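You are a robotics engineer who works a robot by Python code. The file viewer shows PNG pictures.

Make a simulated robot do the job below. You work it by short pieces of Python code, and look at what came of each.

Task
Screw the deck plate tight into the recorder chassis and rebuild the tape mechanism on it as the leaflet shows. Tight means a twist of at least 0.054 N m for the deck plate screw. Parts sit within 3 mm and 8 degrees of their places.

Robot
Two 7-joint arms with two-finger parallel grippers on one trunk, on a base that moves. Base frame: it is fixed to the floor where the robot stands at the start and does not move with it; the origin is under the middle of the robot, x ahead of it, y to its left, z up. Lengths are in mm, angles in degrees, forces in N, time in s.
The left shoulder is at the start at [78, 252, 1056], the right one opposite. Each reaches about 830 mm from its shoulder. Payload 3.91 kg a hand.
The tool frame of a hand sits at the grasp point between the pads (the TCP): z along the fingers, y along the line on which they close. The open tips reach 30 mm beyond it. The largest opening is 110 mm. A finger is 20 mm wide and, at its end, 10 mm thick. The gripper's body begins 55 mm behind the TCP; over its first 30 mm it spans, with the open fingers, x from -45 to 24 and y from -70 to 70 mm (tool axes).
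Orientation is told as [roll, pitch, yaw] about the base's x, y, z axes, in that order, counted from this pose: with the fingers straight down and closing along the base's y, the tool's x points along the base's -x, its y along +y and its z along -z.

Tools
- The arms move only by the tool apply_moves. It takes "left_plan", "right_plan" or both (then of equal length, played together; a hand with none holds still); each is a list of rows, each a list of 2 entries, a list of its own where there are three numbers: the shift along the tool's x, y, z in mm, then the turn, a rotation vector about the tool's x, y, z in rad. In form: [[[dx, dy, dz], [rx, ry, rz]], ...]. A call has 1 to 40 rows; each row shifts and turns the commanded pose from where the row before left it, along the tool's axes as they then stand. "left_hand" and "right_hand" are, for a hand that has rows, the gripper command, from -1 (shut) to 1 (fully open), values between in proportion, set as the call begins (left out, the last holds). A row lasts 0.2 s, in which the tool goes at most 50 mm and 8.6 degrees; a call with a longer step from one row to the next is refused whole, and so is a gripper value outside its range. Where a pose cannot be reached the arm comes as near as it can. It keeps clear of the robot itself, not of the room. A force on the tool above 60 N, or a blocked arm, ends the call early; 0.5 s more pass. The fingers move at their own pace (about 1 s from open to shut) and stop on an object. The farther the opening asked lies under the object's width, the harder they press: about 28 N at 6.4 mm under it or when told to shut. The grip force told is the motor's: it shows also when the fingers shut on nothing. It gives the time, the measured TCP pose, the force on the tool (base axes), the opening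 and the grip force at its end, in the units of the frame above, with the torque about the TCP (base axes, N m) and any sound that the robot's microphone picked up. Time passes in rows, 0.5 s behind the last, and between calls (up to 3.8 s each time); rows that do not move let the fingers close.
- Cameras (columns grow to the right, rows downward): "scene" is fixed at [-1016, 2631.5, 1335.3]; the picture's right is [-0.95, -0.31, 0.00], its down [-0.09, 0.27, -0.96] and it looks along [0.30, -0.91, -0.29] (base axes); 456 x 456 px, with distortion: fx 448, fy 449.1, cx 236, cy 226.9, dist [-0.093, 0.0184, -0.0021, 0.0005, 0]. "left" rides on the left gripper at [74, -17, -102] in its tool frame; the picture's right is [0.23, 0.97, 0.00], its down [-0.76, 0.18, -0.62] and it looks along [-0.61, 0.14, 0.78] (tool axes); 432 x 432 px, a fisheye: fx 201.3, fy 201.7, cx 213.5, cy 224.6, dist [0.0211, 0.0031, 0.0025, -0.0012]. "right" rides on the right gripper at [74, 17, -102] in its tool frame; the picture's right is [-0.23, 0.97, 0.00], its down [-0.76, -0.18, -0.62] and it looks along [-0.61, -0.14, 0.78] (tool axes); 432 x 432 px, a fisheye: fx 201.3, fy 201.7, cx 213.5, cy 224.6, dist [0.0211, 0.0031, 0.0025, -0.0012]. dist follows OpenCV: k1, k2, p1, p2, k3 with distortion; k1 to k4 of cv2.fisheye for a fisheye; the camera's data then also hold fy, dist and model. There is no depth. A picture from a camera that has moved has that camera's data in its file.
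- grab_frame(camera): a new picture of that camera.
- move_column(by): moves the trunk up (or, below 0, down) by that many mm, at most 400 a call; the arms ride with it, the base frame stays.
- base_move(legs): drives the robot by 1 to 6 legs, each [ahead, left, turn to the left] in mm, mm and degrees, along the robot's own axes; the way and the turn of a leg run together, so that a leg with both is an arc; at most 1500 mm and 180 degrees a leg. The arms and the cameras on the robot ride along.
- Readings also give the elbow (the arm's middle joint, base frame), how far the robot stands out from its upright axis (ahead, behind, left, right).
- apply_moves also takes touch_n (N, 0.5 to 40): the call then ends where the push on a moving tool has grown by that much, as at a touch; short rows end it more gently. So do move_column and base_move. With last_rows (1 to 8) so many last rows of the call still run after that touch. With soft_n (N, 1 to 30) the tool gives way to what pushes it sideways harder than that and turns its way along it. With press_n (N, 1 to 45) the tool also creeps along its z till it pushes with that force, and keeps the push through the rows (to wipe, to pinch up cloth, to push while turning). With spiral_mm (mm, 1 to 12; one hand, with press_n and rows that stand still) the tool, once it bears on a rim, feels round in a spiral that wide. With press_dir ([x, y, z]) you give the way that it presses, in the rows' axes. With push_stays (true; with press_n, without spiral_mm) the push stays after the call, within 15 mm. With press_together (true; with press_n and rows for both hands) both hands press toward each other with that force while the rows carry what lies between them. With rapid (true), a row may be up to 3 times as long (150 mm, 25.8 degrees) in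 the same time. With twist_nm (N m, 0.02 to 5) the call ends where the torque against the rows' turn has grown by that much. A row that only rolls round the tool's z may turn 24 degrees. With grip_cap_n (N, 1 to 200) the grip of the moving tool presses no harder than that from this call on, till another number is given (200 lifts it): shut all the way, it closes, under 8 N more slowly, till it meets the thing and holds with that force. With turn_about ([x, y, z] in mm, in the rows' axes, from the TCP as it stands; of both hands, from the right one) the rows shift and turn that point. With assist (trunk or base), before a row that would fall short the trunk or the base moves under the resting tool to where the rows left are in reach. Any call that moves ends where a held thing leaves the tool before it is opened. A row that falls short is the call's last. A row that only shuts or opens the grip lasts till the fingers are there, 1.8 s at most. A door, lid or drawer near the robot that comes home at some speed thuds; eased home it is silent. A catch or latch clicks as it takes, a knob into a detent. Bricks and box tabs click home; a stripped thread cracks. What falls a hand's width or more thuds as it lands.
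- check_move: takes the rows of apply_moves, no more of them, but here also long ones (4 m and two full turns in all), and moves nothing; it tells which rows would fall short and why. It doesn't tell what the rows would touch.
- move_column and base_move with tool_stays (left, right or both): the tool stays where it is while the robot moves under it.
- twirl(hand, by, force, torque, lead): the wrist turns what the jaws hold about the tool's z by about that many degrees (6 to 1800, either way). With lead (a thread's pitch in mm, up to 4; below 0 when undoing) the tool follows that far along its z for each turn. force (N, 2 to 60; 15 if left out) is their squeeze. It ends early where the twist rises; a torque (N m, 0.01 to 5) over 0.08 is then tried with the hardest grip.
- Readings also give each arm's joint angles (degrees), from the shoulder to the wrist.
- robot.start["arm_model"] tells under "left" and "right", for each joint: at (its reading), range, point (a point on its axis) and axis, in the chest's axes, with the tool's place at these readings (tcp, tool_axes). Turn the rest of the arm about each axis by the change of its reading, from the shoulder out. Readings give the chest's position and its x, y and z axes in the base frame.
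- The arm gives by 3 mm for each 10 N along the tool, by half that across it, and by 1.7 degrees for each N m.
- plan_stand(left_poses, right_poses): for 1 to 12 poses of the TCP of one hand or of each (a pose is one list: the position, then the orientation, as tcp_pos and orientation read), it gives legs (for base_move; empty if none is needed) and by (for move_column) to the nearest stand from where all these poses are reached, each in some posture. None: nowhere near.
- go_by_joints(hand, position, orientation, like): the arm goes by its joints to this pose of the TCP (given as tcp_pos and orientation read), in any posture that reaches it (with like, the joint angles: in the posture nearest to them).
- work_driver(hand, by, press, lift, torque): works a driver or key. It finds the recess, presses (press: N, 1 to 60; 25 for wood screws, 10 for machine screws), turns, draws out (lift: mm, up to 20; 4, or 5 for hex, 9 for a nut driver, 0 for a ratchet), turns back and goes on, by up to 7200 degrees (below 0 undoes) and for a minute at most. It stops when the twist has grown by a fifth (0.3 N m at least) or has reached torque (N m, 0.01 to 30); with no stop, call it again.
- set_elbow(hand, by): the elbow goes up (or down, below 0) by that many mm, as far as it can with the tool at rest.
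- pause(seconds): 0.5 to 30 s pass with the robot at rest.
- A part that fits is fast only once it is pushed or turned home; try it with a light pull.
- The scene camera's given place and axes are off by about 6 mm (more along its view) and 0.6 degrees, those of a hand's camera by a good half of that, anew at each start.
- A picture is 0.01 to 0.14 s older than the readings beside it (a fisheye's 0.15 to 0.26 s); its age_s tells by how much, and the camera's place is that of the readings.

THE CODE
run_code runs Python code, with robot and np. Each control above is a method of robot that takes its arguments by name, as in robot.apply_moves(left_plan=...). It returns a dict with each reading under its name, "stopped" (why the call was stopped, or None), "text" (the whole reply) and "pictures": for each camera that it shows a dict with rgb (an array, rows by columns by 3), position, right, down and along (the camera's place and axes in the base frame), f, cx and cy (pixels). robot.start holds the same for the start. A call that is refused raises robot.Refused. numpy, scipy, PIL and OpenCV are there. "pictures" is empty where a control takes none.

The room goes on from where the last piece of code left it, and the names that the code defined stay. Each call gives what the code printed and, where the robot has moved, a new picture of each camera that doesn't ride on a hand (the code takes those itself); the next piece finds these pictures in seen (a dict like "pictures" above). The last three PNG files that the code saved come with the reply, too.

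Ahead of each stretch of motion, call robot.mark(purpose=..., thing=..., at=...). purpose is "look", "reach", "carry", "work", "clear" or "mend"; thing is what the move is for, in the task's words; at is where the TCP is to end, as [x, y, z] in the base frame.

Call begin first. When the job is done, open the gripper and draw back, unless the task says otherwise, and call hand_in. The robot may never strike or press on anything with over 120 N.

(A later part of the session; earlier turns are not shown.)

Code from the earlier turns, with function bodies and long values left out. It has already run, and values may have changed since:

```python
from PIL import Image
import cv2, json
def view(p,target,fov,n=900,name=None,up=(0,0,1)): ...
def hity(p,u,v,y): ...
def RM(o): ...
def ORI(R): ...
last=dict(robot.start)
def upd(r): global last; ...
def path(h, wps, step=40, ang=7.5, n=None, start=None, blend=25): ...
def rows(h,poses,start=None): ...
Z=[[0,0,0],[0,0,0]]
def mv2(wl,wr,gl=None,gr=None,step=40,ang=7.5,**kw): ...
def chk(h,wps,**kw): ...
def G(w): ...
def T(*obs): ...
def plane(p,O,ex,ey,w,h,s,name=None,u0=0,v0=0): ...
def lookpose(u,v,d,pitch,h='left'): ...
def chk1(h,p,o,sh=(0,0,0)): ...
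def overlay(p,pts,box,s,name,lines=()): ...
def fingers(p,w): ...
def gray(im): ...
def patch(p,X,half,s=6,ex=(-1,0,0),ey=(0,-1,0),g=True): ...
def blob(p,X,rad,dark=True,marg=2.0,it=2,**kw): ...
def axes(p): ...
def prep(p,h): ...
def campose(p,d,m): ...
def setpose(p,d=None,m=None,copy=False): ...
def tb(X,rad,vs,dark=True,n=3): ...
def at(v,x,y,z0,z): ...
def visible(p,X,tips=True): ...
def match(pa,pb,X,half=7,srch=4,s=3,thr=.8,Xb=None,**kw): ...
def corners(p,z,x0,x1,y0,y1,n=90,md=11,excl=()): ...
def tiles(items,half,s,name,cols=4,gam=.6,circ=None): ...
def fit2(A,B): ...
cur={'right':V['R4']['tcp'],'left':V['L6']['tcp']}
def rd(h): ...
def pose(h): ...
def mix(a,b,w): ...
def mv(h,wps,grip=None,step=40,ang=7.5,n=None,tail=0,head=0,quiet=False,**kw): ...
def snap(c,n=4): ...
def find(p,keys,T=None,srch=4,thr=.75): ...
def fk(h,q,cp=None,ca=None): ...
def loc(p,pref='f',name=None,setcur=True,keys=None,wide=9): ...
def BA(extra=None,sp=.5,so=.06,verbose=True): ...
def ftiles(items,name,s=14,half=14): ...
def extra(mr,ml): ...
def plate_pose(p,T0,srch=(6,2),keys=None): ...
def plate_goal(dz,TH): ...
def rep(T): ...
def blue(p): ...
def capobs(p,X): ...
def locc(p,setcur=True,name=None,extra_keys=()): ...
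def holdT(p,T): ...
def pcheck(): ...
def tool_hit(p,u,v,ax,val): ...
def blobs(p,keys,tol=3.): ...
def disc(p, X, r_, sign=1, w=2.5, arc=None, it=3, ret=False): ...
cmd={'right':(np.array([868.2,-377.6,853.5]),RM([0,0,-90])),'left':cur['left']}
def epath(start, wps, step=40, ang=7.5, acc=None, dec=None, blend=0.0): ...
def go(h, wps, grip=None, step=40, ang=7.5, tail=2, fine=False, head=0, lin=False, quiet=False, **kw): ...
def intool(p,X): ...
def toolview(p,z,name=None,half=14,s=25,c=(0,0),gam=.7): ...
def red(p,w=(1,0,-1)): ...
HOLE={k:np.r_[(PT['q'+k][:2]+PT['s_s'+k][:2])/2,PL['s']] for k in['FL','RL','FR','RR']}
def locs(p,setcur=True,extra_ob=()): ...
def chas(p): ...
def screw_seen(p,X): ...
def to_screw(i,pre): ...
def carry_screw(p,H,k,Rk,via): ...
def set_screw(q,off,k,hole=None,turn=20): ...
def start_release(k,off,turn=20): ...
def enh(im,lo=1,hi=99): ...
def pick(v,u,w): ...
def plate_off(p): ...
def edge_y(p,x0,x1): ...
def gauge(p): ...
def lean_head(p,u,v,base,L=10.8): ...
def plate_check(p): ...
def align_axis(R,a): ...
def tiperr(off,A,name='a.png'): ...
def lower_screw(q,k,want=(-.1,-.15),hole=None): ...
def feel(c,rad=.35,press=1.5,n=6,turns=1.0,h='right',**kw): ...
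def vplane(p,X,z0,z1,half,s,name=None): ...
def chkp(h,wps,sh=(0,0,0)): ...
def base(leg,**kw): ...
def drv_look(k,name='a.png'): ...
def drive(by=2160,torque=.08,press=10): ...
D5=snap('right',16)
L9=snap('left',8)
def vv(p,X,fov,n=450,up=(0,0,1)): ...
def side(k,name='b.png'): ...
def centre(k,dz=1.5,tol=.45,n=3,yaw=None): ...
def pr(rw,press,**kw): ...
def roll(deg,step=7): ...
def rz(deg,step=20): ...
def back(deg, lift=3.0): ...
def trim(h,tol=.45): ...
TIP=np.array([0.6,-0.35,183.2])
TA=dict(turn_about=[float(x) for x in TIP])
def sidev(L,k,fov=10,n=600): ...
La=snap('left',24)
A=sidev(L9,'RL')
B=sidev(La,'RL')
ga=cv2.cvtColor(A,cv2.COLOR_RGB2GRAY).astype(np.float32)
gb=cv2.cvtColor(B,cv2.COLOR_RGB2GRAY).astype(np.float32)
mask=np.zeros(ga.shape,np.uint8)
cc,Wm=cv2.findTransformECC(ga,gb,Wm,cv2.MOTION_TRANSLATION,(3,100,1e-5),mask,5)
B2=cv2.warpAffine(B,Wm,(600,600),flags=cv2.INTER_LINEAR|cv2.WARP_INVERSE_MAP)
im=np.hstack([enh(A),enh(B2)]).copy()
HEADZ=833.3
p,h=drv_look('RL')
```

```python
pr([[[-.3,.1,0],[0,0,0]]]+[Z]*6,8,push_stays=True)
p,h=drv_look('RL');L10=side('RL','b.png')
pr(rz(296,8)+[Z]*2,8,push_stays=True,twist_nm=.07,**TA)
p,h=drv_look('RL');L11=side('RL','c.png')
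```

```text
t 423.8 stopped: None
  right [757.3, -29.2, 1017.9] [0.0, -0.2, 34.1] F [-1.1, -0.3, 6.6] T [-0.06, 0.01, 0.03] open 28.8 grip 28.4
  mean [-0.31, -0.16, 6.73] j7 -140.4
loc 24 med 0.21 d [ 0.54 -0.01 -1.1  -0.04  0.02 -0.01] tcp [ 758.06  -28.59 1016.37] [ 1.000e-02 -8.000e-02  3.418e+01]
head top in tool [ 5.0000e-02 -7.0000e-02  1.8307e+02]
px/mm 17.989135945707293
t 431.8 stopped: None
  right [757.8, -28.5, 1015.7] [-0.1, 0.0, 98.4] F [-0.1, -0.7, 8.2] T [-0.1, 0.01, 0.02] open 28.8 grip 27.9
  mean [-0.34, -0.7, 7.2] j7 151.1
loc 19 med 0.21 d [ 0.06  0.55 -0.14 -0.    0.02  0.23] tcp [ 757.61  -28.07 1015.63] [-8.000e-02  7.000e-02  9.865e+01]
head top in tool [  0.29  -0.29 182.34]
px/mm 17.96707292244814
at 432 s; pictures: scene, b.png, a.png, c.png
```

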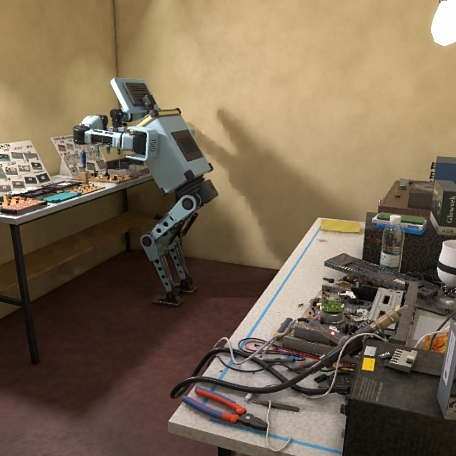

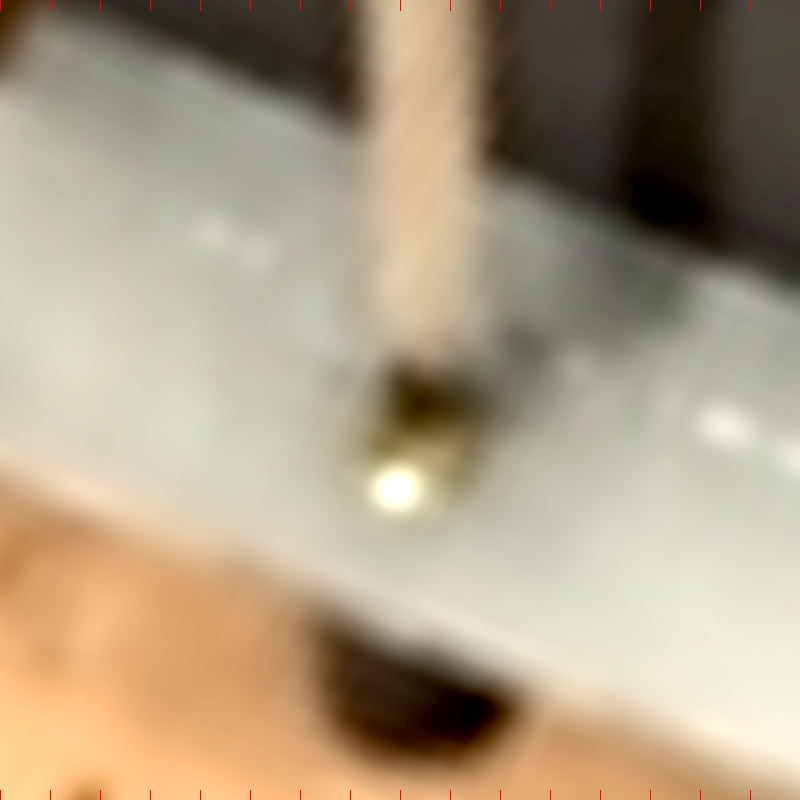

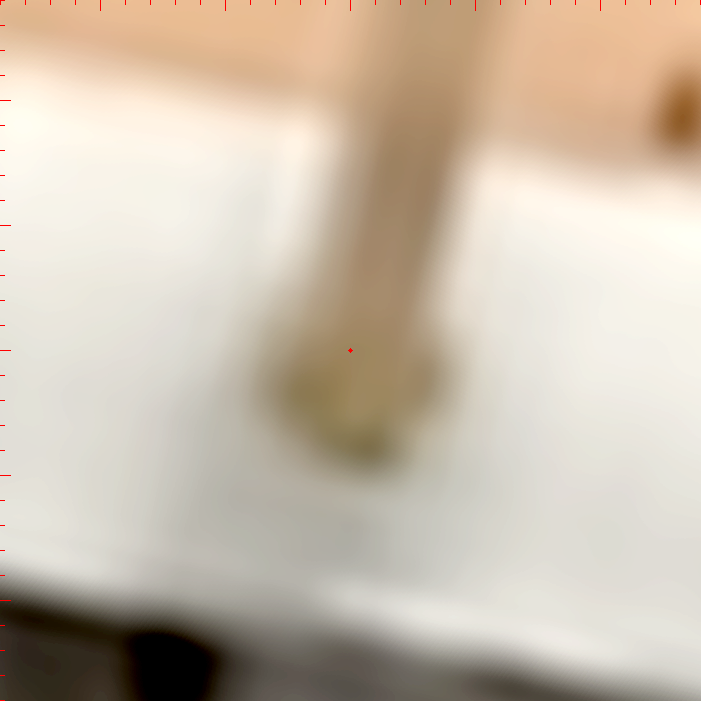

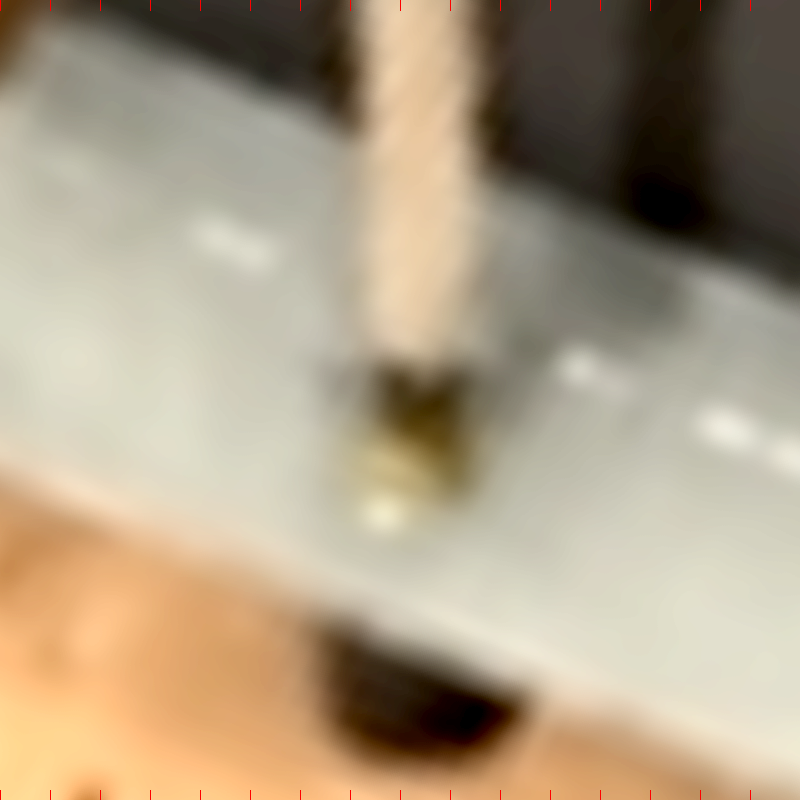

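```python
def look(k):
    global p,h
    import io,contextlib
    with contextlib.redirect_stdout(io.StringIO()):p,h=drv_look(k)
    e=h[:2]-TIP[:2];print('   seen z %.2f head-tip %s n=%d'%(p['tcp'][0][2],e.round(2),len(p.get('ob',[]))));return p,h
def j7(): return last['right_joint angles'][6]
def stroke(k,press=8,lift=5.5,tw=.07,step=9,span=160):
    if j7()>-100:
        back(j7()+span,lift=lift)
    look(k)
    for i in range(2):
        e=h[:2]-TIP[:2];m=np.linalg.norm(e)
        if m<.75:break
        r=upd(robot.apply_moves(right_plan=trim(h)+[Z]*2));cmd['right']=cur['right']=rd('right');look(k)
    e=(h[:2]-TIP[:2])*.5
    n=min(33,int((span-j7())/step))
    r=pr([[[float(e[0]),float(e[1]),0],[0,0,0]]]+[Z]*4+rz(n*step,step+1e-6)+[Z]*2,press,push_stays=True,twist_nm=tw,**TA)
    look(k);return r
robot.mark(purpose='work',thing='deck plate screw (rear left)',at=list(cur['right'][0]-[0,0,1]))
r=stroke('RL',step=9.5);L11=side('RL','c.png')
```

```text
t 436.1 stopped: None
  right [757.1, -28.7, 1019.3] [0.0, 0.1, 49.2] F [0.0, 0.0, -1.3] T [0.04, 0.02, -0.02] open 28.8 grip 27.7
  j7 -155.6
   seen z 1017.96 head-tip [-0.16 -0.5 ] n=23
t 444.3 stopped: None
  right [757.7, -26.1, 1016.9] [0.1, 0.2, 95.7] F [-0.5, 0.2, 6.1] T [-0.05, 0.05, -0.01] open 28.8 grip 28.1
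  mean [-0.35, 0.54, 7.43] j7 153.2
   seen z 1015.36 head-tip [-0.15  0.16] n=14
px/mm 17.970567261996713
at 444 s; pictures: scene, a.png, c.png
```

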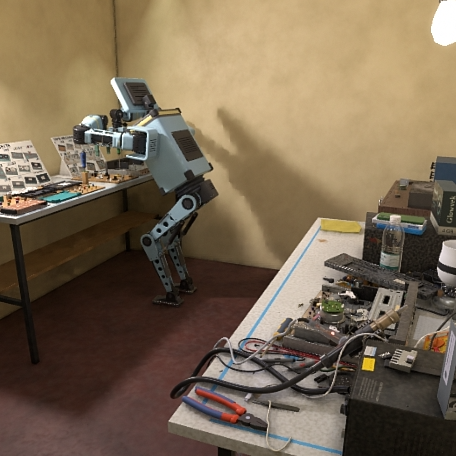

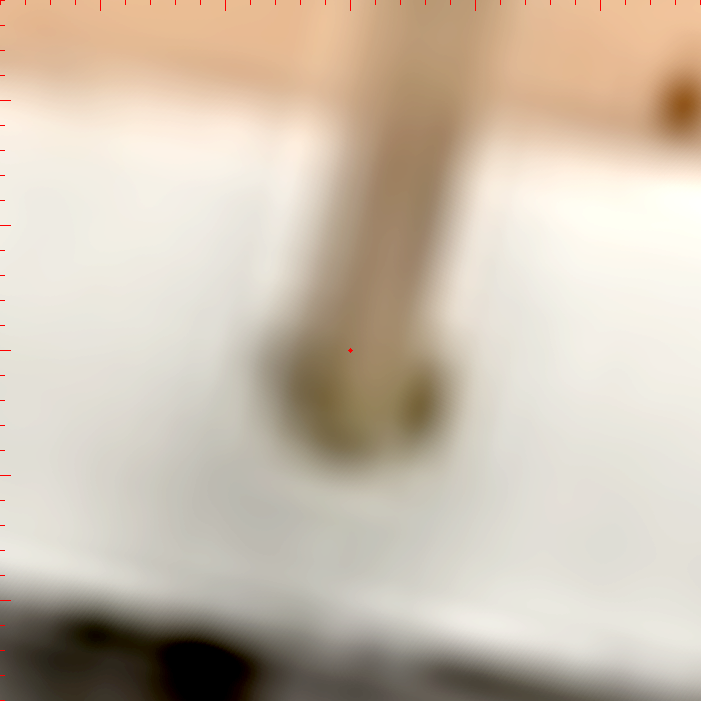

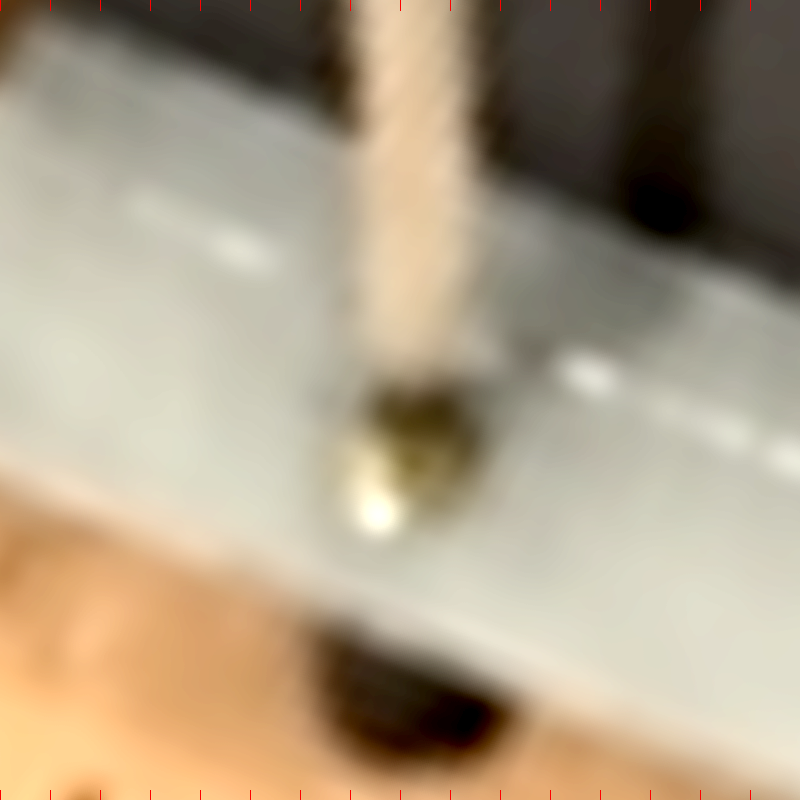

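```python
def hv(P):
    t,R=P['tcp'];return view(P,t+R@np.array([0,0,25.]),50,700,up=tuple(R@[1,0,0]))['rgb']
def rawdiff(P,Q,box=(185,150,245,255)):
    x0,y0,x1,y1=box
    a=cv2.resize(P['rgb'][y0:y1,x0:x1],None,fx=8,fy=8,interpolation=cv2.INTER_CUBIC);b=cv2.resize(Q['rgb'][y0:y1,x0:x1],None,fx=8,fy=8,interpolation=cv2.INTER_CUBIC)
    im=np.hstack([a,b]).copy()
    for y in range(0,im.shape[0],40):cv2.line(im,(0,y),(im.shape[1],y),(255,0,0),1)
    return im
Image.fromarray(rawdiff(D5,p)).save('a.png')
La=snap('left',24);B=sidev(La,'RL');
gb=cv2.cvtColor(B,cv2.COLOR_RGB2GRAY).astype(np.float32);A=sidev(L9,'RL');ga=cv2.cvtColor(A,cv2.COLOR_RGB2GRAY).astype(np.float32)
Wm=np.eye(2,3,dtype=np.float32);cc,Wm=cv2.findTransformECC(ga,gb,Wm,cv2.MOTION_TRANSLATION,(3,100,1e-5),mask,5)
B2=cv2.warpAffine(B,Wm,(600,600),flags=cv2.INTER_LINEAR|cv2.WARP_INVERSE_MAP)
im=np.hstack([enh(A),enh(B2)]).copy()
for y in range(200,400,25):cv2.line(im,(380,y),(820,y),(255,0,0),1)
Image.fromarray(im).save('b.png')
```

```text
at 444 s; pictures: a.png, b.png
```

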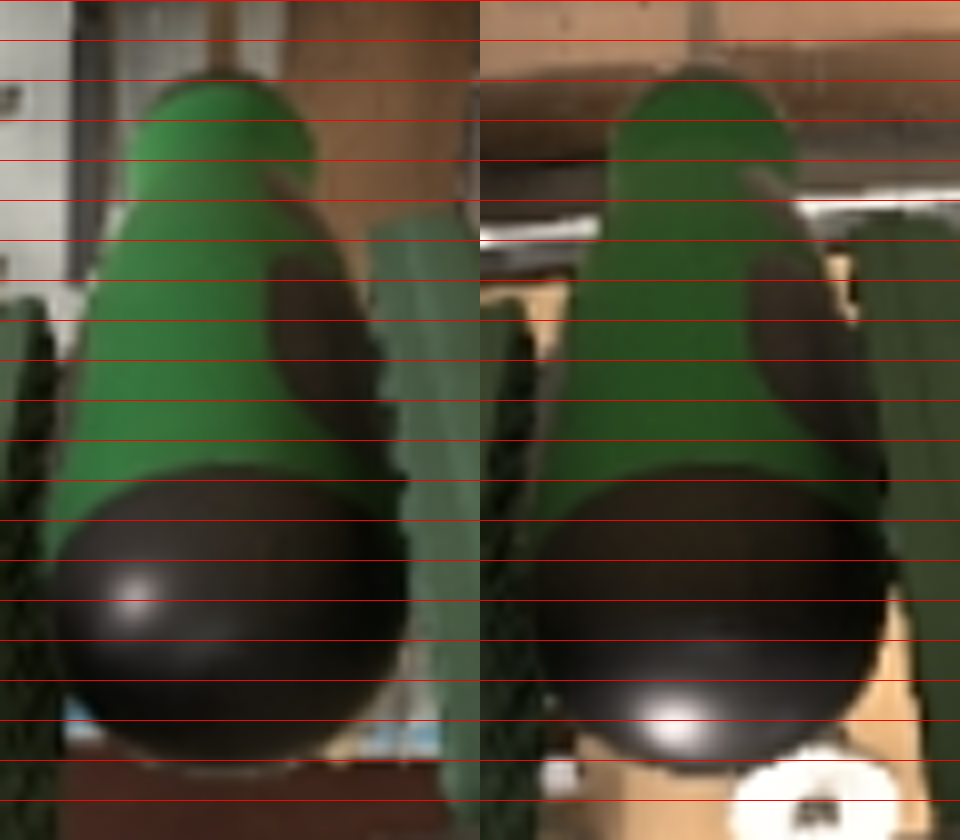

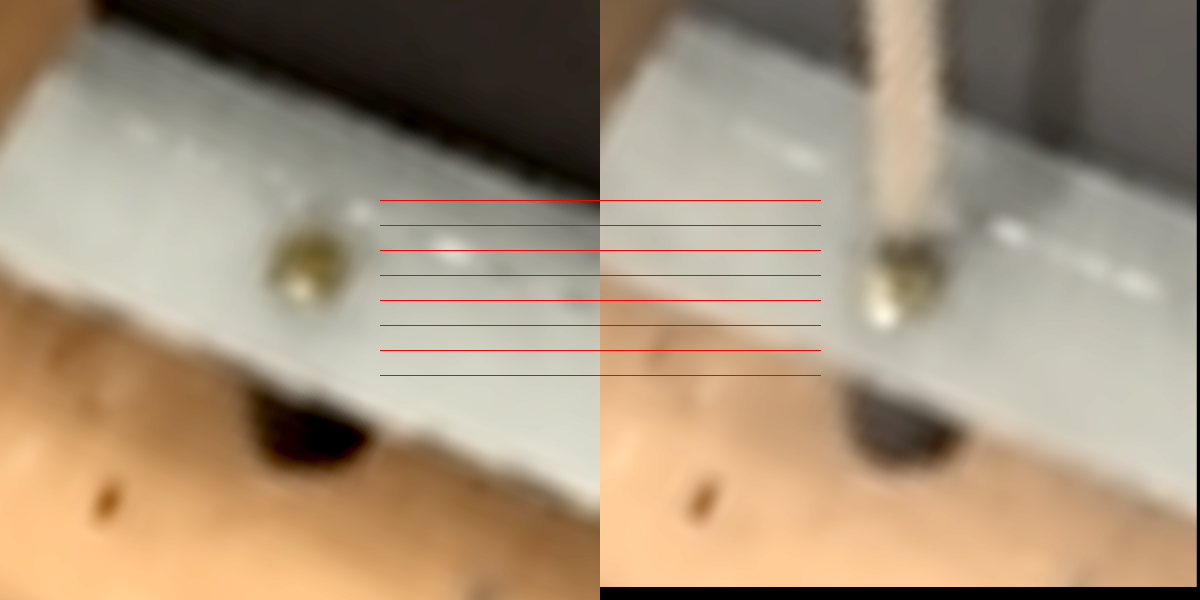

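```python
r=stroke('RL',step=9.5);L11=side('RL','b.png')
if not r['stopped']:
    r=stroke('RL',step=9.5);L11=side('RL','c.png')
```

```text
t 448.5 stopped: None
  right [759.7, -30.5, 1018.6] [0.5, 0.0, 48.8] F [-0.3, 0.0, -1.1] T [0.03, 0.02, 0.01] open 28.8 grip 28.0
  j7 -155.5
   seen z 1017.93 head-tip [0.   0.83] n=21
   seen z 1016.86 head-tip [-0.28  0.78] n=22
   seen z 1016.80 head-tip [-0.08  0.58] n=22
t 462.1 stopped: None
  right [756.2, -28.6, 1015.0] [-0.2, -0.4, 95.5] F [-0.1, -0.5, 7.4] T [-0.08, 0.0, 0.0] open 28.8 grip 28.2
  mean [-0.05, -0.23, 8.05] j7 154.2
   seen z 1015.18 head-tip [ 0.93 -0.19] n=16
px/mm 17.977420750325358
t 466.4 stopped: None
  right [758.1, -27.0, 1018.1] [-0.1, 0.1, 49.4] F [-0.4, -0.5, -0.7] T [0.0, -0.01, 0.02] open 28.8 grip 28.4
  j7 -155.8
   seen z 1017.13 head-tip [ 0.32 -0.1 ] n=21
t 475.8 stopped: stopped in row 33 (right hand): the torque grew by the amount asked; the commanded pose is now the measured one
  right [758.6, -29.5, 1013.1] [0.2, -0.4, 164.3] F [-0.1, -1.6, 0.3] T [-0.03, -0.01, 0.0] open 28.8 grip 28.2
  mean None j7 86.1
   seen z 1011.38 head-tip [ 0.46 -0.13] n=23
px/mm 17.97550218745387
at 476 s; pictures: scene, b.png, a.png, c.png
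```

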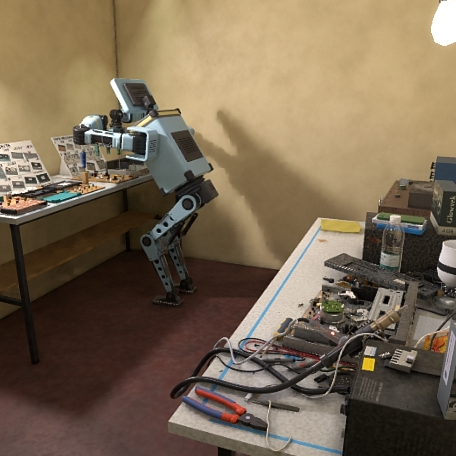

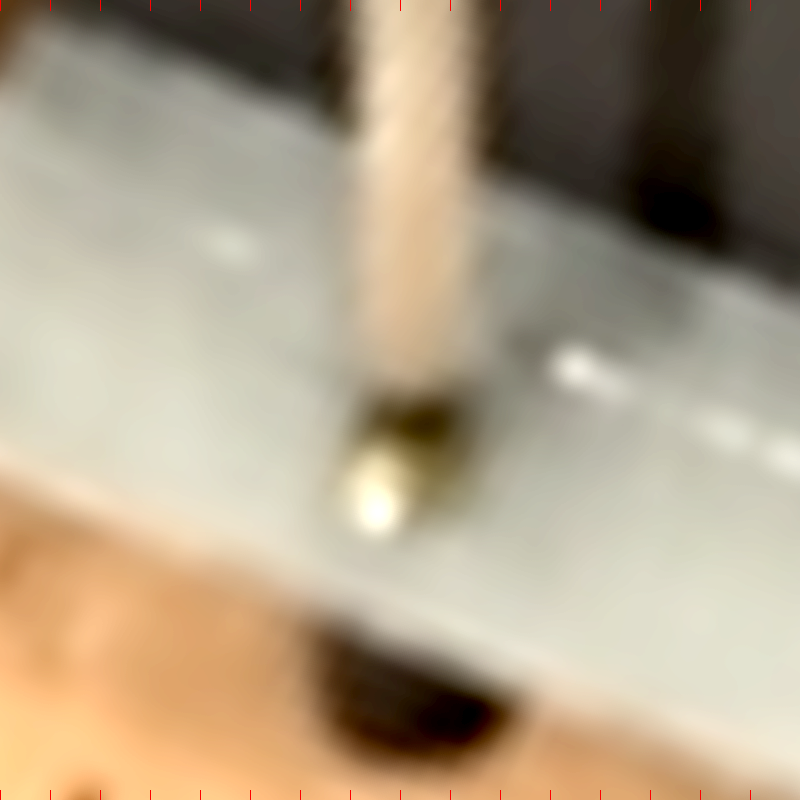

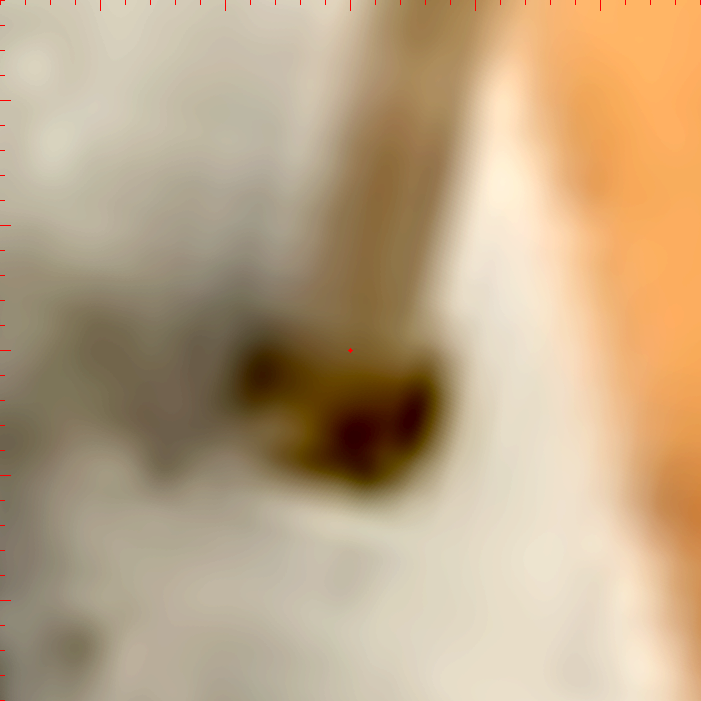

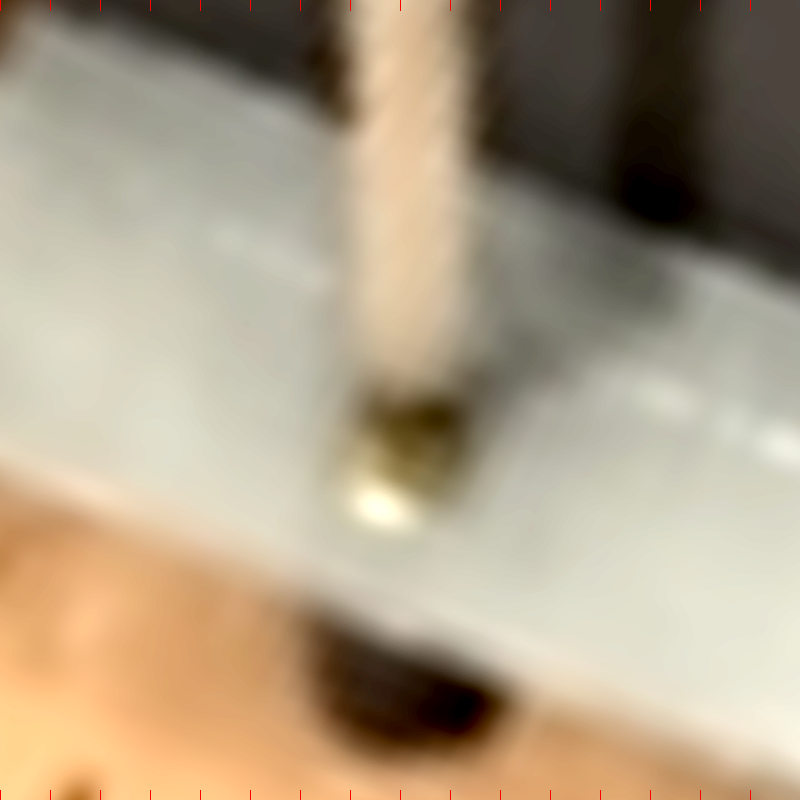

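```python
print(last['text'])
p,h=drv_look('RL')
Image.fromarray(rawdiff(D5,p)).save('a.png')
La=snap('left',24);B=sidev(La,'RL');
gb=cv2.cvtColor(B,cv2.COLOR_RGB2GRAY).astype(np.float32)
Wm=np.eye(2,3,dtype=np.float32);cc,Wm=cv2.findTransformECC(ga,gb,Wm,cv2.MOTION_TRANSLATION,(3,100,1e-5),mask,5)
B3=cv2.warpAffine(B,Wm,(600,600),flags=cv2.INTER_LINEAR|cv2.WARP_INVERSE_MAP)
im=np.hstack([enh(B2),enh(B3)]).copy()
for y in range(200,400,25):cv2.line(im,(380,y),(820,y),(255,0,0),1)
Image.fromarray(im).save('b.png')
```

```text
time: 475.8
left_tcp_pos: [749.4, 167.2, 983.3]
left_orientation: [0.1, -0.3, 0.0]
left_wrist_force: [-0.7, -0.6, -0.2]
left_torque: [0.02, -0.01, 0.02]
left_opening: 109.8
left_grasp_force: 0.0
left_joint angles: [129.9, 22.6, -79.4, 103.5, 99.7, -101.4, 82.6]
left_elbow: [681.4, 460.5, 1108.6]
right_tcp_pos: [758.6, -29.5, 1013.1]
right_orientation: [0.2, -0.4, 164.3]
right_wrist_force: [-0.1, -1.6, 0.3]
right_torque: [-0.03, -0.01, 0.0]
right_opening: 28.8
right_grasp_force: 28.2
right_joint angles: [146.2, 34.5, -95.3, 105.3, -68.5, 93.1, 86.1]
right_elbow: [629.7, -309.0, 1178.1]
right joints allow a turn about the tool's z of: [90.0, -260.0]
trunk travel left (down, up): [-324.0, 190.0]
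robot x, y, heading: [287.8, 108.8, -0.1]
stands out: [566.0, 312.0, 415.0, 480.0]
chest position: [348.1, 108.9, 1072.1]
chest axes: [[0.8451, -0.0015, -0.5346], [0.0017, 1.0, 0.0], [0.5346, -0.0009, 0.8451]]
stopped in row 33 (right hand): the torque grew by the amount asked; the commanded pose is now the measured one
loc 23 med 0.27 d [-0.5   1.45 -1.74  0.01 -0.08 -0.73] tcp [ 758.14  -28.43 1011.41] [  0.17  -0.29 163.57]
head top in tool [  1.04  -0.47 178.1 ]
at 476 s; pictures: a.png, b.png
```

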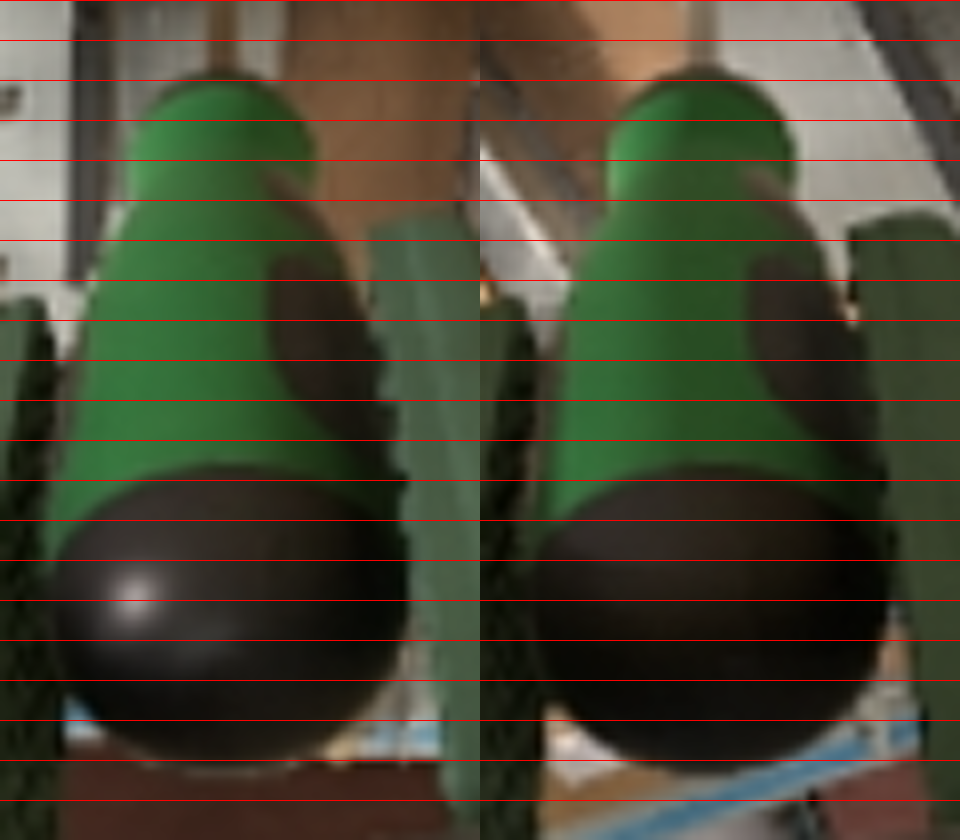

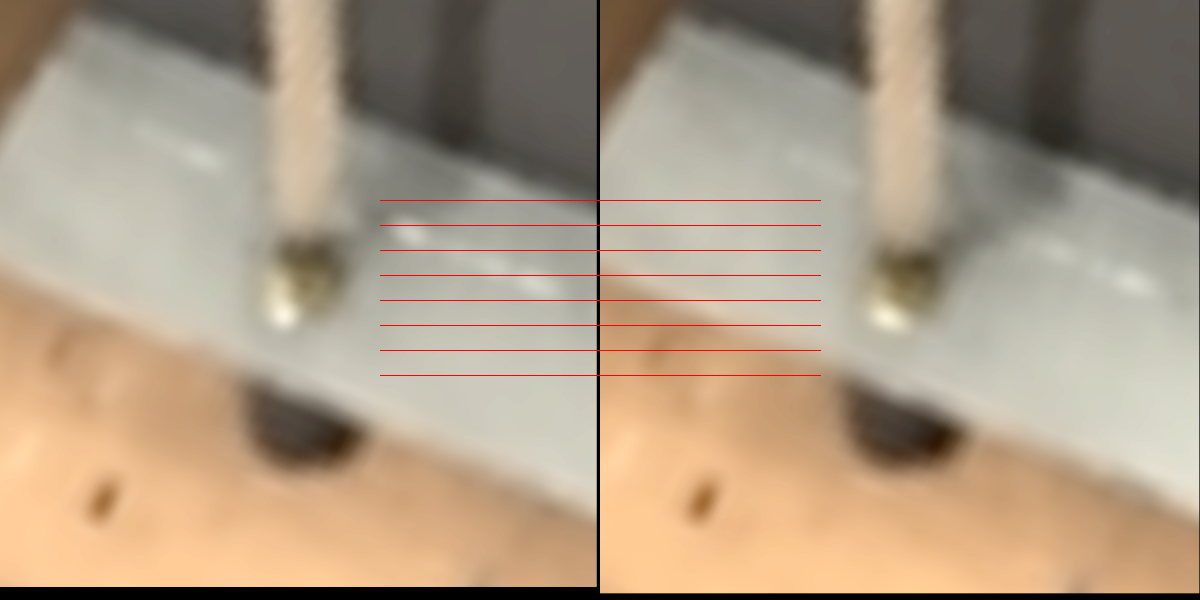

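```python
rs=[robot.grab_frame(camera='right') for _ in range(6)]
print([r_.get('right_torque') for r_ in rs],[r_.get('time') for r_ in rs], list(rs[0].keys()))
rs=[robot.pause(seconds=.5) for _ in range(4)]
print([r_.get('right_torque') for r_ in rs],[r_.get('time') for r_ in rs]);print(rs[-1]['text'])
upd(rs[-1]);cmd['right']=cur['right']=rd('right');look('RL')
```

```text
[None, None, None, None, None, None] [None, None, None, None, None, None] ['stopped', 'text', 'taken', 'pictures']
[[0.0, 0.01, -0.02], [0.02, 0.0, 0.0], [-0.03, -0.01, -0.03], [-0.03, 0.01, 0.0]] [476.3, 476.9, 477.4, 477.9]
time: 477.9
left_tcp_pos: [749.3, 167.1, 983.4]
left_orientation: [0.1, -0.3, 0.0]
left_wrist_force: [-0.3, -1.5, 1.3]
left_mean force: [-0.46, 0.09, -0.19]
left_torque: [-0.01, -0.01, 0.0]
left_opening: 109.8
left_grasp_force: 0.0
left_joint angles: [129.9, 22.6, -79.5, 103.5, 99.7, -101.4, 82.6]
left_elbow: [681.4, 460.5, 1108.6]
right_tcp_pos: [758.3, -29.4, 1013.1]
right_orientation: [0.2, -0.3, 164.5]
right_wrist_force: [0.0, -0.6, 0.4]
right_mean force: [-0.14, -0.24, 0.08]
right_torque: [-0.03, 0.01, 0.0]
right_opening: 28.8
right_grasp_force: 28.0
right_joint angles: [146.2, 34.5, -95.3, 105.4, -68.5, 93.0, 86.2]
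right_elbow: [629.7, -309.0, 1178.1]
trunk travel left (down, up): [-324.0, 190.0]
robot x, y, heading: [287.7, 108.8, -0.1]
stands out: [566.0, 312.0, 415.0, 480.0]
chest position: [347.9, 108.9, 1072.1]
chest axes: [[0.8452, -0.0014, -0.5344], [0.0017, 1.0, 0.0], [0.5344, -0.0009, 0.8452]]
   seen z 1012.12 head-tip [ 0.34 -0.  ] n=25
at 478 s; pictures: scene, a.png
```

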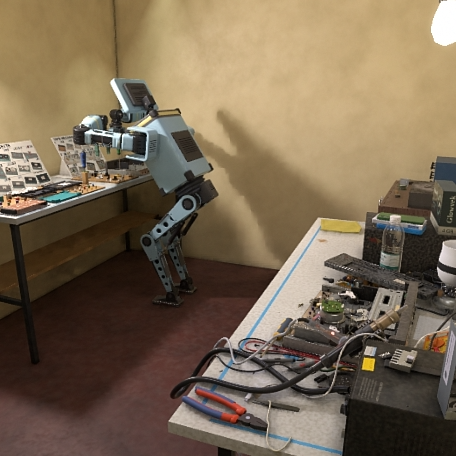

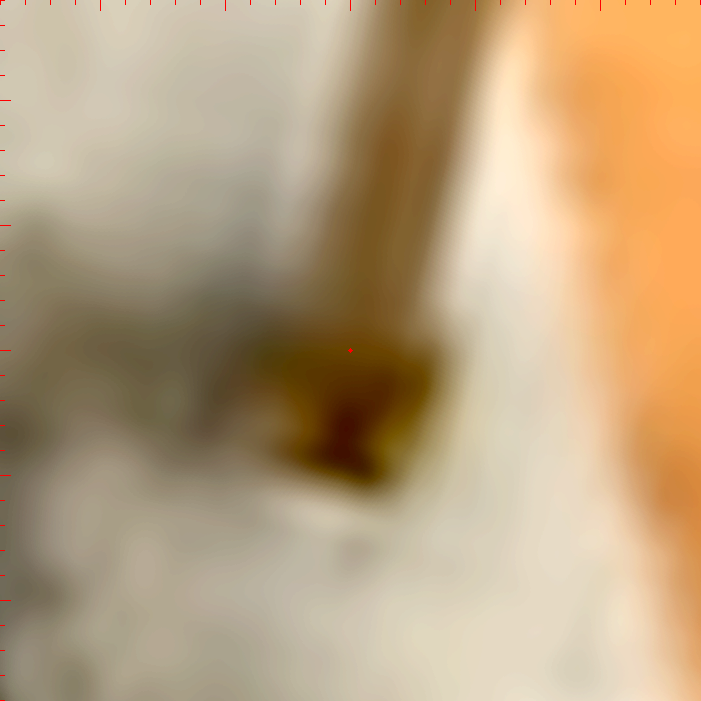

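```python
y0=last['right_orientation'][2]
r=pr([Z]*4+rz(30,1.0)+[Z]*2,10,twist_nm=.075,**TA);print('turned',y0-r['right_orientation'][2])
look('RL')
```

```text
t 482.3 stopped: stopped in row 13 (right hand): the torque grew by the amount asked; the commanded pose is now the measured one
  right [758.4, -29.0, 1013.1] [0.3, -0.2, 156.7] F [0.0, 0.6, 0.4] T [0.0, -0.01, 0.03] open 28.8 grip 28.7
  mean None j7 93.6
turned 7.800000000000011
   seen z 1011.98 head-tip [0.18 0.03] n=23
at 482 s; pictures: scene, a.png
```

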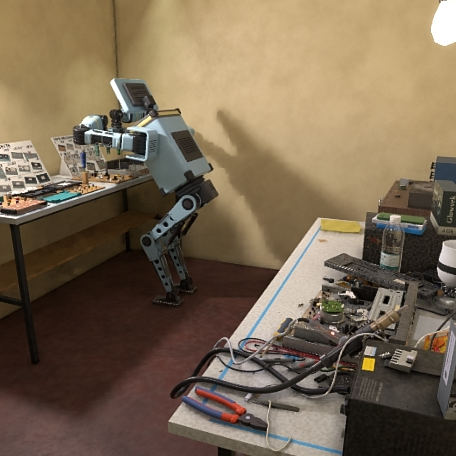

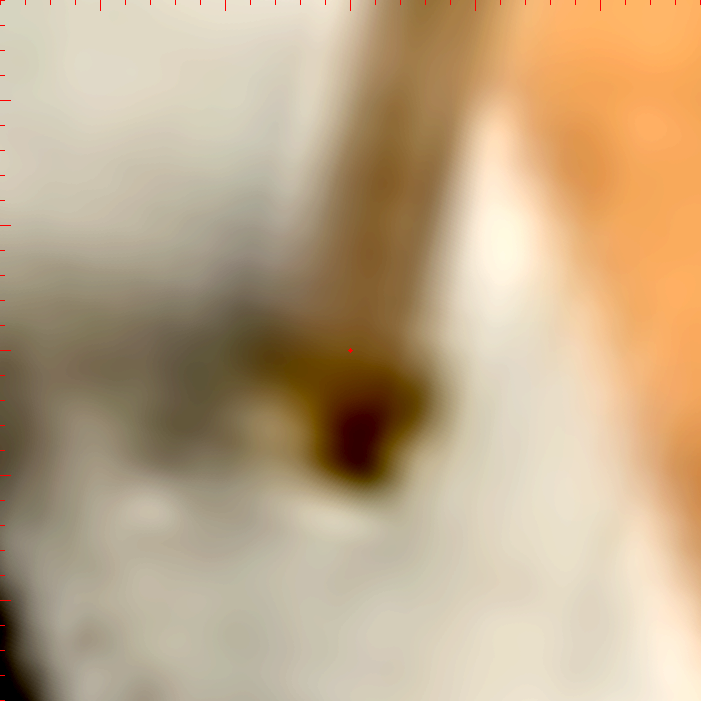

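```python
def tq(n=8):
    T=[upd(robot.pause(seconds=.5))['right_torque'][2] for _ in range(n)];print('   Tz %.3f +- %.3f'%(np.mean(T),np.std(T)/np.sqrt(n)),'Fz',last['right_mean force'][2],'yaw',last['right_orientation'][2]);return np.mean(T)
T0=tq(6)
r=pr([Z]*4+rz(1.5,.5)+[Z]*1,10,push_stays=True,**TA)
T1=tq(8)
```

```text
Tz 0.007 +- 0.008 Fz -0.03 yaw 156.7
t 487.2 stopped: None
  right [758.4, -27.8, 1013.6] [0.2, -0.1, 155.5] F [-0.3, 0.3, 7.8] T [-0.07, 0.04, 0.13] open 28.8 grip 27.3
  mean None j7 95.0
   Tz 0.059 +- 0.015 Fz 8.16 yaw 155.3
at 491 s; pictures: scene
```

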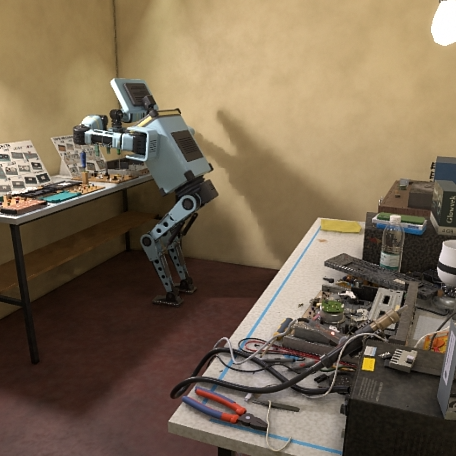

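```python
def tq(n=8):
    T=[upd(robot.pause(seconds=.5))['right_torque'][2] for _ in range(n)];print('   Tz %.3f +- %.3f'%(np.mean(T),np.std(T)/np.sqrt(n)),T,'Fz',last['right_mean force'][2],'yaw',last['right_orientation'][2]);return np.mean(T)
T1=tq(8)
```

```text
Tz 0.029 +- 0.005 [0.04, 0.04, 0.04, 0.02, 0.0, 0.02, 0.03, 0.04] Fz 8.04 yaw 155.3
at 495 s; pictures: scene
```

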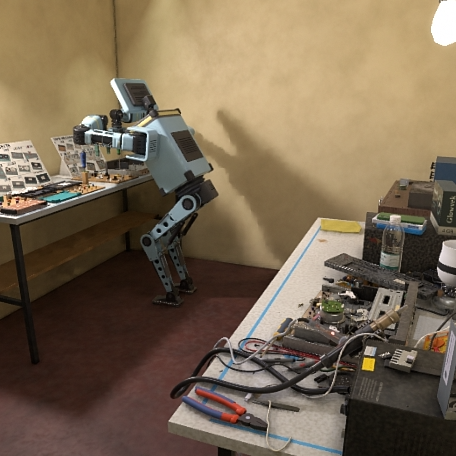

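```python
HEADZ=834.8
cmd['right']=cur['right']=rd('right')
def hover(k,yaw,dz=3):
    Rw=RM([0,0,yaw]);return np.r_[HOLE[k][:2],HEADZ+dz]-Rw@TIP,Rw
c=cur['right'][0]
tg,Rw=hover('FL',-130)
robot.mark(purpose='reach',thing='deck plate screw (front left)',at=list(tg))
wps=[(c+[0,0,12],None),(c+[-8,0,24],RM([0,0,165])),(tg+[12,0,16],RM([0,0,-140])),(tg,Rw)]
chkp('right',wps)
go('right',wps,step=25,ang=8,tail=0)
back(j7()+158,lift=0)
look('FL')
```

```text
(0, 0, 0) 5 every row is in reach
t 498.4 right [628.7, -25.7, 1018.6] [0.4, 0.1, -130.2] err [ 0.4  0.8 -2.4] F [0.7, 0.0, 5.2] T [-0.03, -0.13, 0.01] open 28.8 grip 27.9 elb [618.1, -331.6, 1166.2]
t 501.5 stopped: None
  right [630.7, -26.0, 1019.3] [1.0, 0.1, 71.5] F [-1.9, -0.6, 6.5] T [0.02, 0.27, 0.02] open 28.8 grip 28.1
  j7 -154.8
   seen z 1018.26 head-tip [ 0.66 -1.31] n=28
at 502 s; pictures: scene, a.png
```

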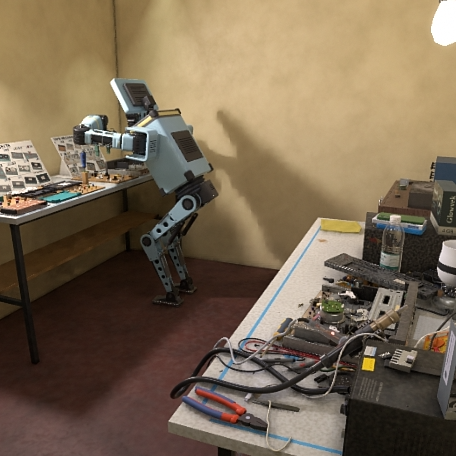

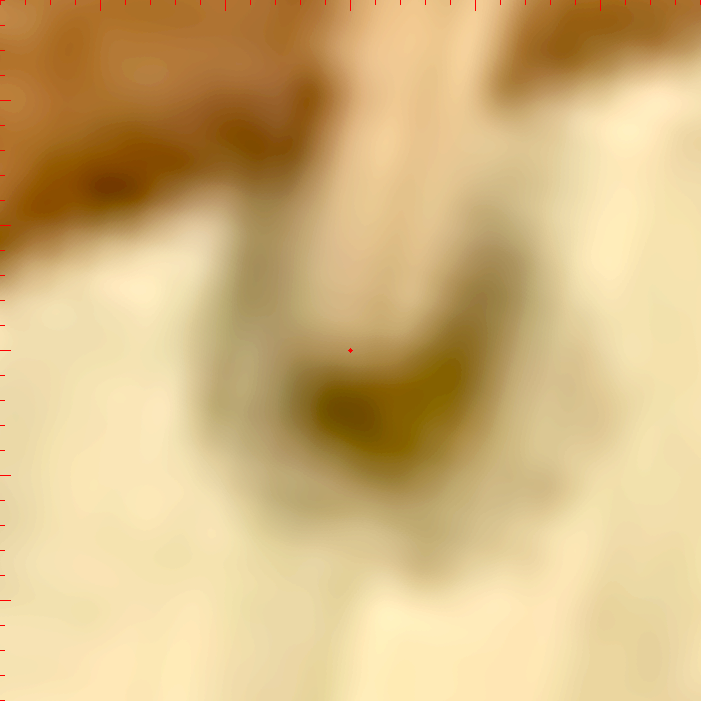

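```python
robot.mark(purpose='work',thing='deck plate screw (front left)',at=list(cur['right'][0]-[0,0,3]))
def level():
    t,R=cur['right'];v=np.cross(R[:,2],[0,0,-1]);w=R.T@v;return w
def nudge(d,w=(0,0,0)):
    r=upd(robot.apply_moves(right_plan=[[[float(x)/2 for x in d],[float(w[0])/2,float(w[1])/2,0]]]*2+[Z]*2,**TA));cmd['right']=cur['right']=rd('right');print('   nudge',np.round(d,1),r['right_mean force'] if 'right_mean force' in r else '',r['right_orientation']);return r
nudge([0,0,-4]);look('FL');print(ORI(cur['right'][1]))
```

```text
nudge [ 0  0 -4] [0.04, 0.11, -0.49] [0.4, -0.1, 71.6]
   seen z 1019.99 head-tip [0.36 0.63] n=27
[4.82573903e-01 1.95874087e-02 7.15843165e+01]
at 502 s; pictures: scene, a.png
```

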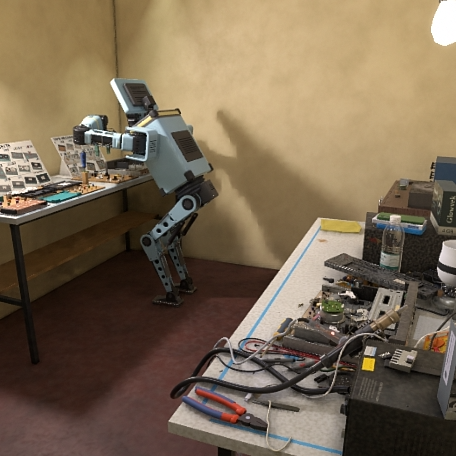

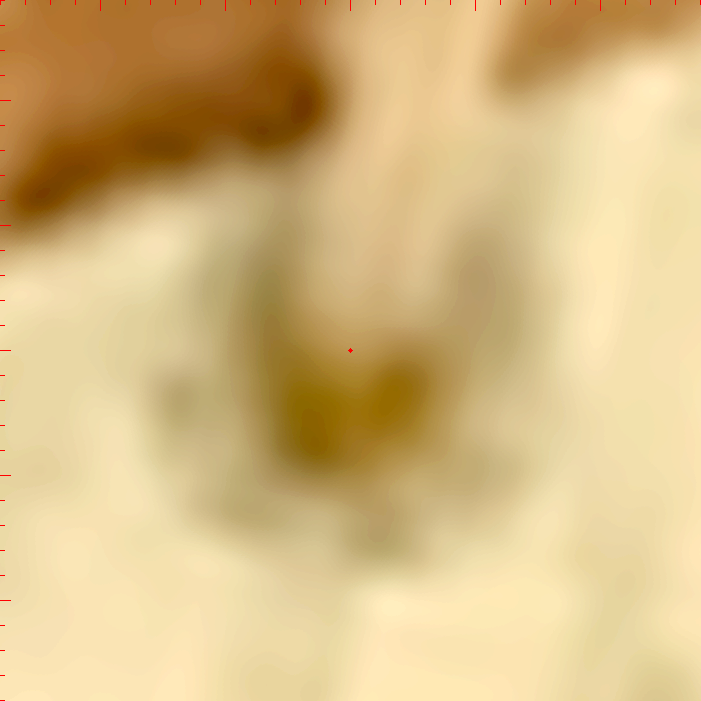

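```python
ZS={}
def stroke(k,press=8,tw=.06,span=162,tol=1.0):
    zs=ZS.setdefault(k,[]);z=zs[-1] if zs else 1018
    eng=len(zs)>0 and (z<1014.3 or (zs[-2] if len(zs)>1 else 1018)-z>1.7)
    if j7()>-100:
        t,R=cur['right'];w=level();lift=7.5 if eng else 5
        rw=[[[0,0,-lift/2],[float(w[0]/2),float(w[1]/2),0]]]*2+rz(-(j7()+span),22)+[Z]*2
        r=upd(robot.apply_moves(right_plan=rw,**TA));cmd['right']=cur['right']=rd('right');look(k)
    near=z<1016.1
    for i in range(2):
        e=h[:2]-TIP[:2];m=np.linalg.norm(e)
        if m<(.65 if near else tol):break
        e=e*max(.7,(m-.3)/m);nudge([e[0],e[1],0]);look(k)
    step=9.6 if near else 14;n=min(34,int((span-j7())/step))
    r=pr([Z]*3+rz(n*step,step+1e-6)+[Z]*2,press,push_stays=True,twist_nm=tw,**TA)
    if r['stopped']:upd(robot.pause(seconds=.5))
    look(k);zs.append(round(p['tcp'][0][2],2));print(k,zs);return r
for i in range(3):
    r=stroke('FL')
    if r['stopped']:break
```

```text
t 508.1 stopped: None
  right [629.2, -26.1, 1018.4] [0.2, -0.5, 123.3] F [0.6, -0.3, 6.9] T [0.04, 0.11, 0.05] open 28.8 grip 28.0
  mean [-1.12, -0.19, 6.75] j7 142.2
   seen z 1017.46 head-tip [0.24 0.62] n=24
FL [np.float64(1017.46)]
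   seen z 1020.00 head-tip [0.34 1.8 ] n=28
   nudge [0.3 1.5 0. ] [0.25, -0.2, -0.72] [-0.1, 0.0, 67.4]
   seen z 1019.57 head-tip [ 0.03 -0.06] n=26
t 518.4 stopped: None
  right [625.9, -22.6, 1018.6] [0.0, 0.8, 119.6] F [0.6, -1.0, 7.1] T [-0.18, -0.01, 0.02] open 28.8 grip 28.0
  mean [0.47, -1.11, 7.11] j7 145.4
   seen z 1016.00 head-tip [-0.01 -0.13] n=26
FL [np.float64(1017.46), np.float64(1016.0)]
   seen z 1018.85 head-tip [ 0.63 -0.71] n=26
   nudge [ 0.4 -0.5  0. ] [0.15, -0.02, -0.78] [0.3, -0.7, 66.8]
   seen z 1018.45 head-tip [ 0.11 -0.53] n=29
t 530.6 stopped: None
  right [627.6, -26.6, 1017.0] [-0.1, -0.4, 119.8] F [0.3, 0.0, 7.0] T [-0.09, 0.01, 0.0] open 28.8 grip 27.7
  mean [-0.14, -0.47, 7.81] j7 146.8
   seen z 1015.92 head-tip [ 0.12 -0.26] n=23
FL [np.float64(1017.46), np.float64(1016.0), np.float64(1015.92)]
at 531 s; pictures: scene, a.png
```

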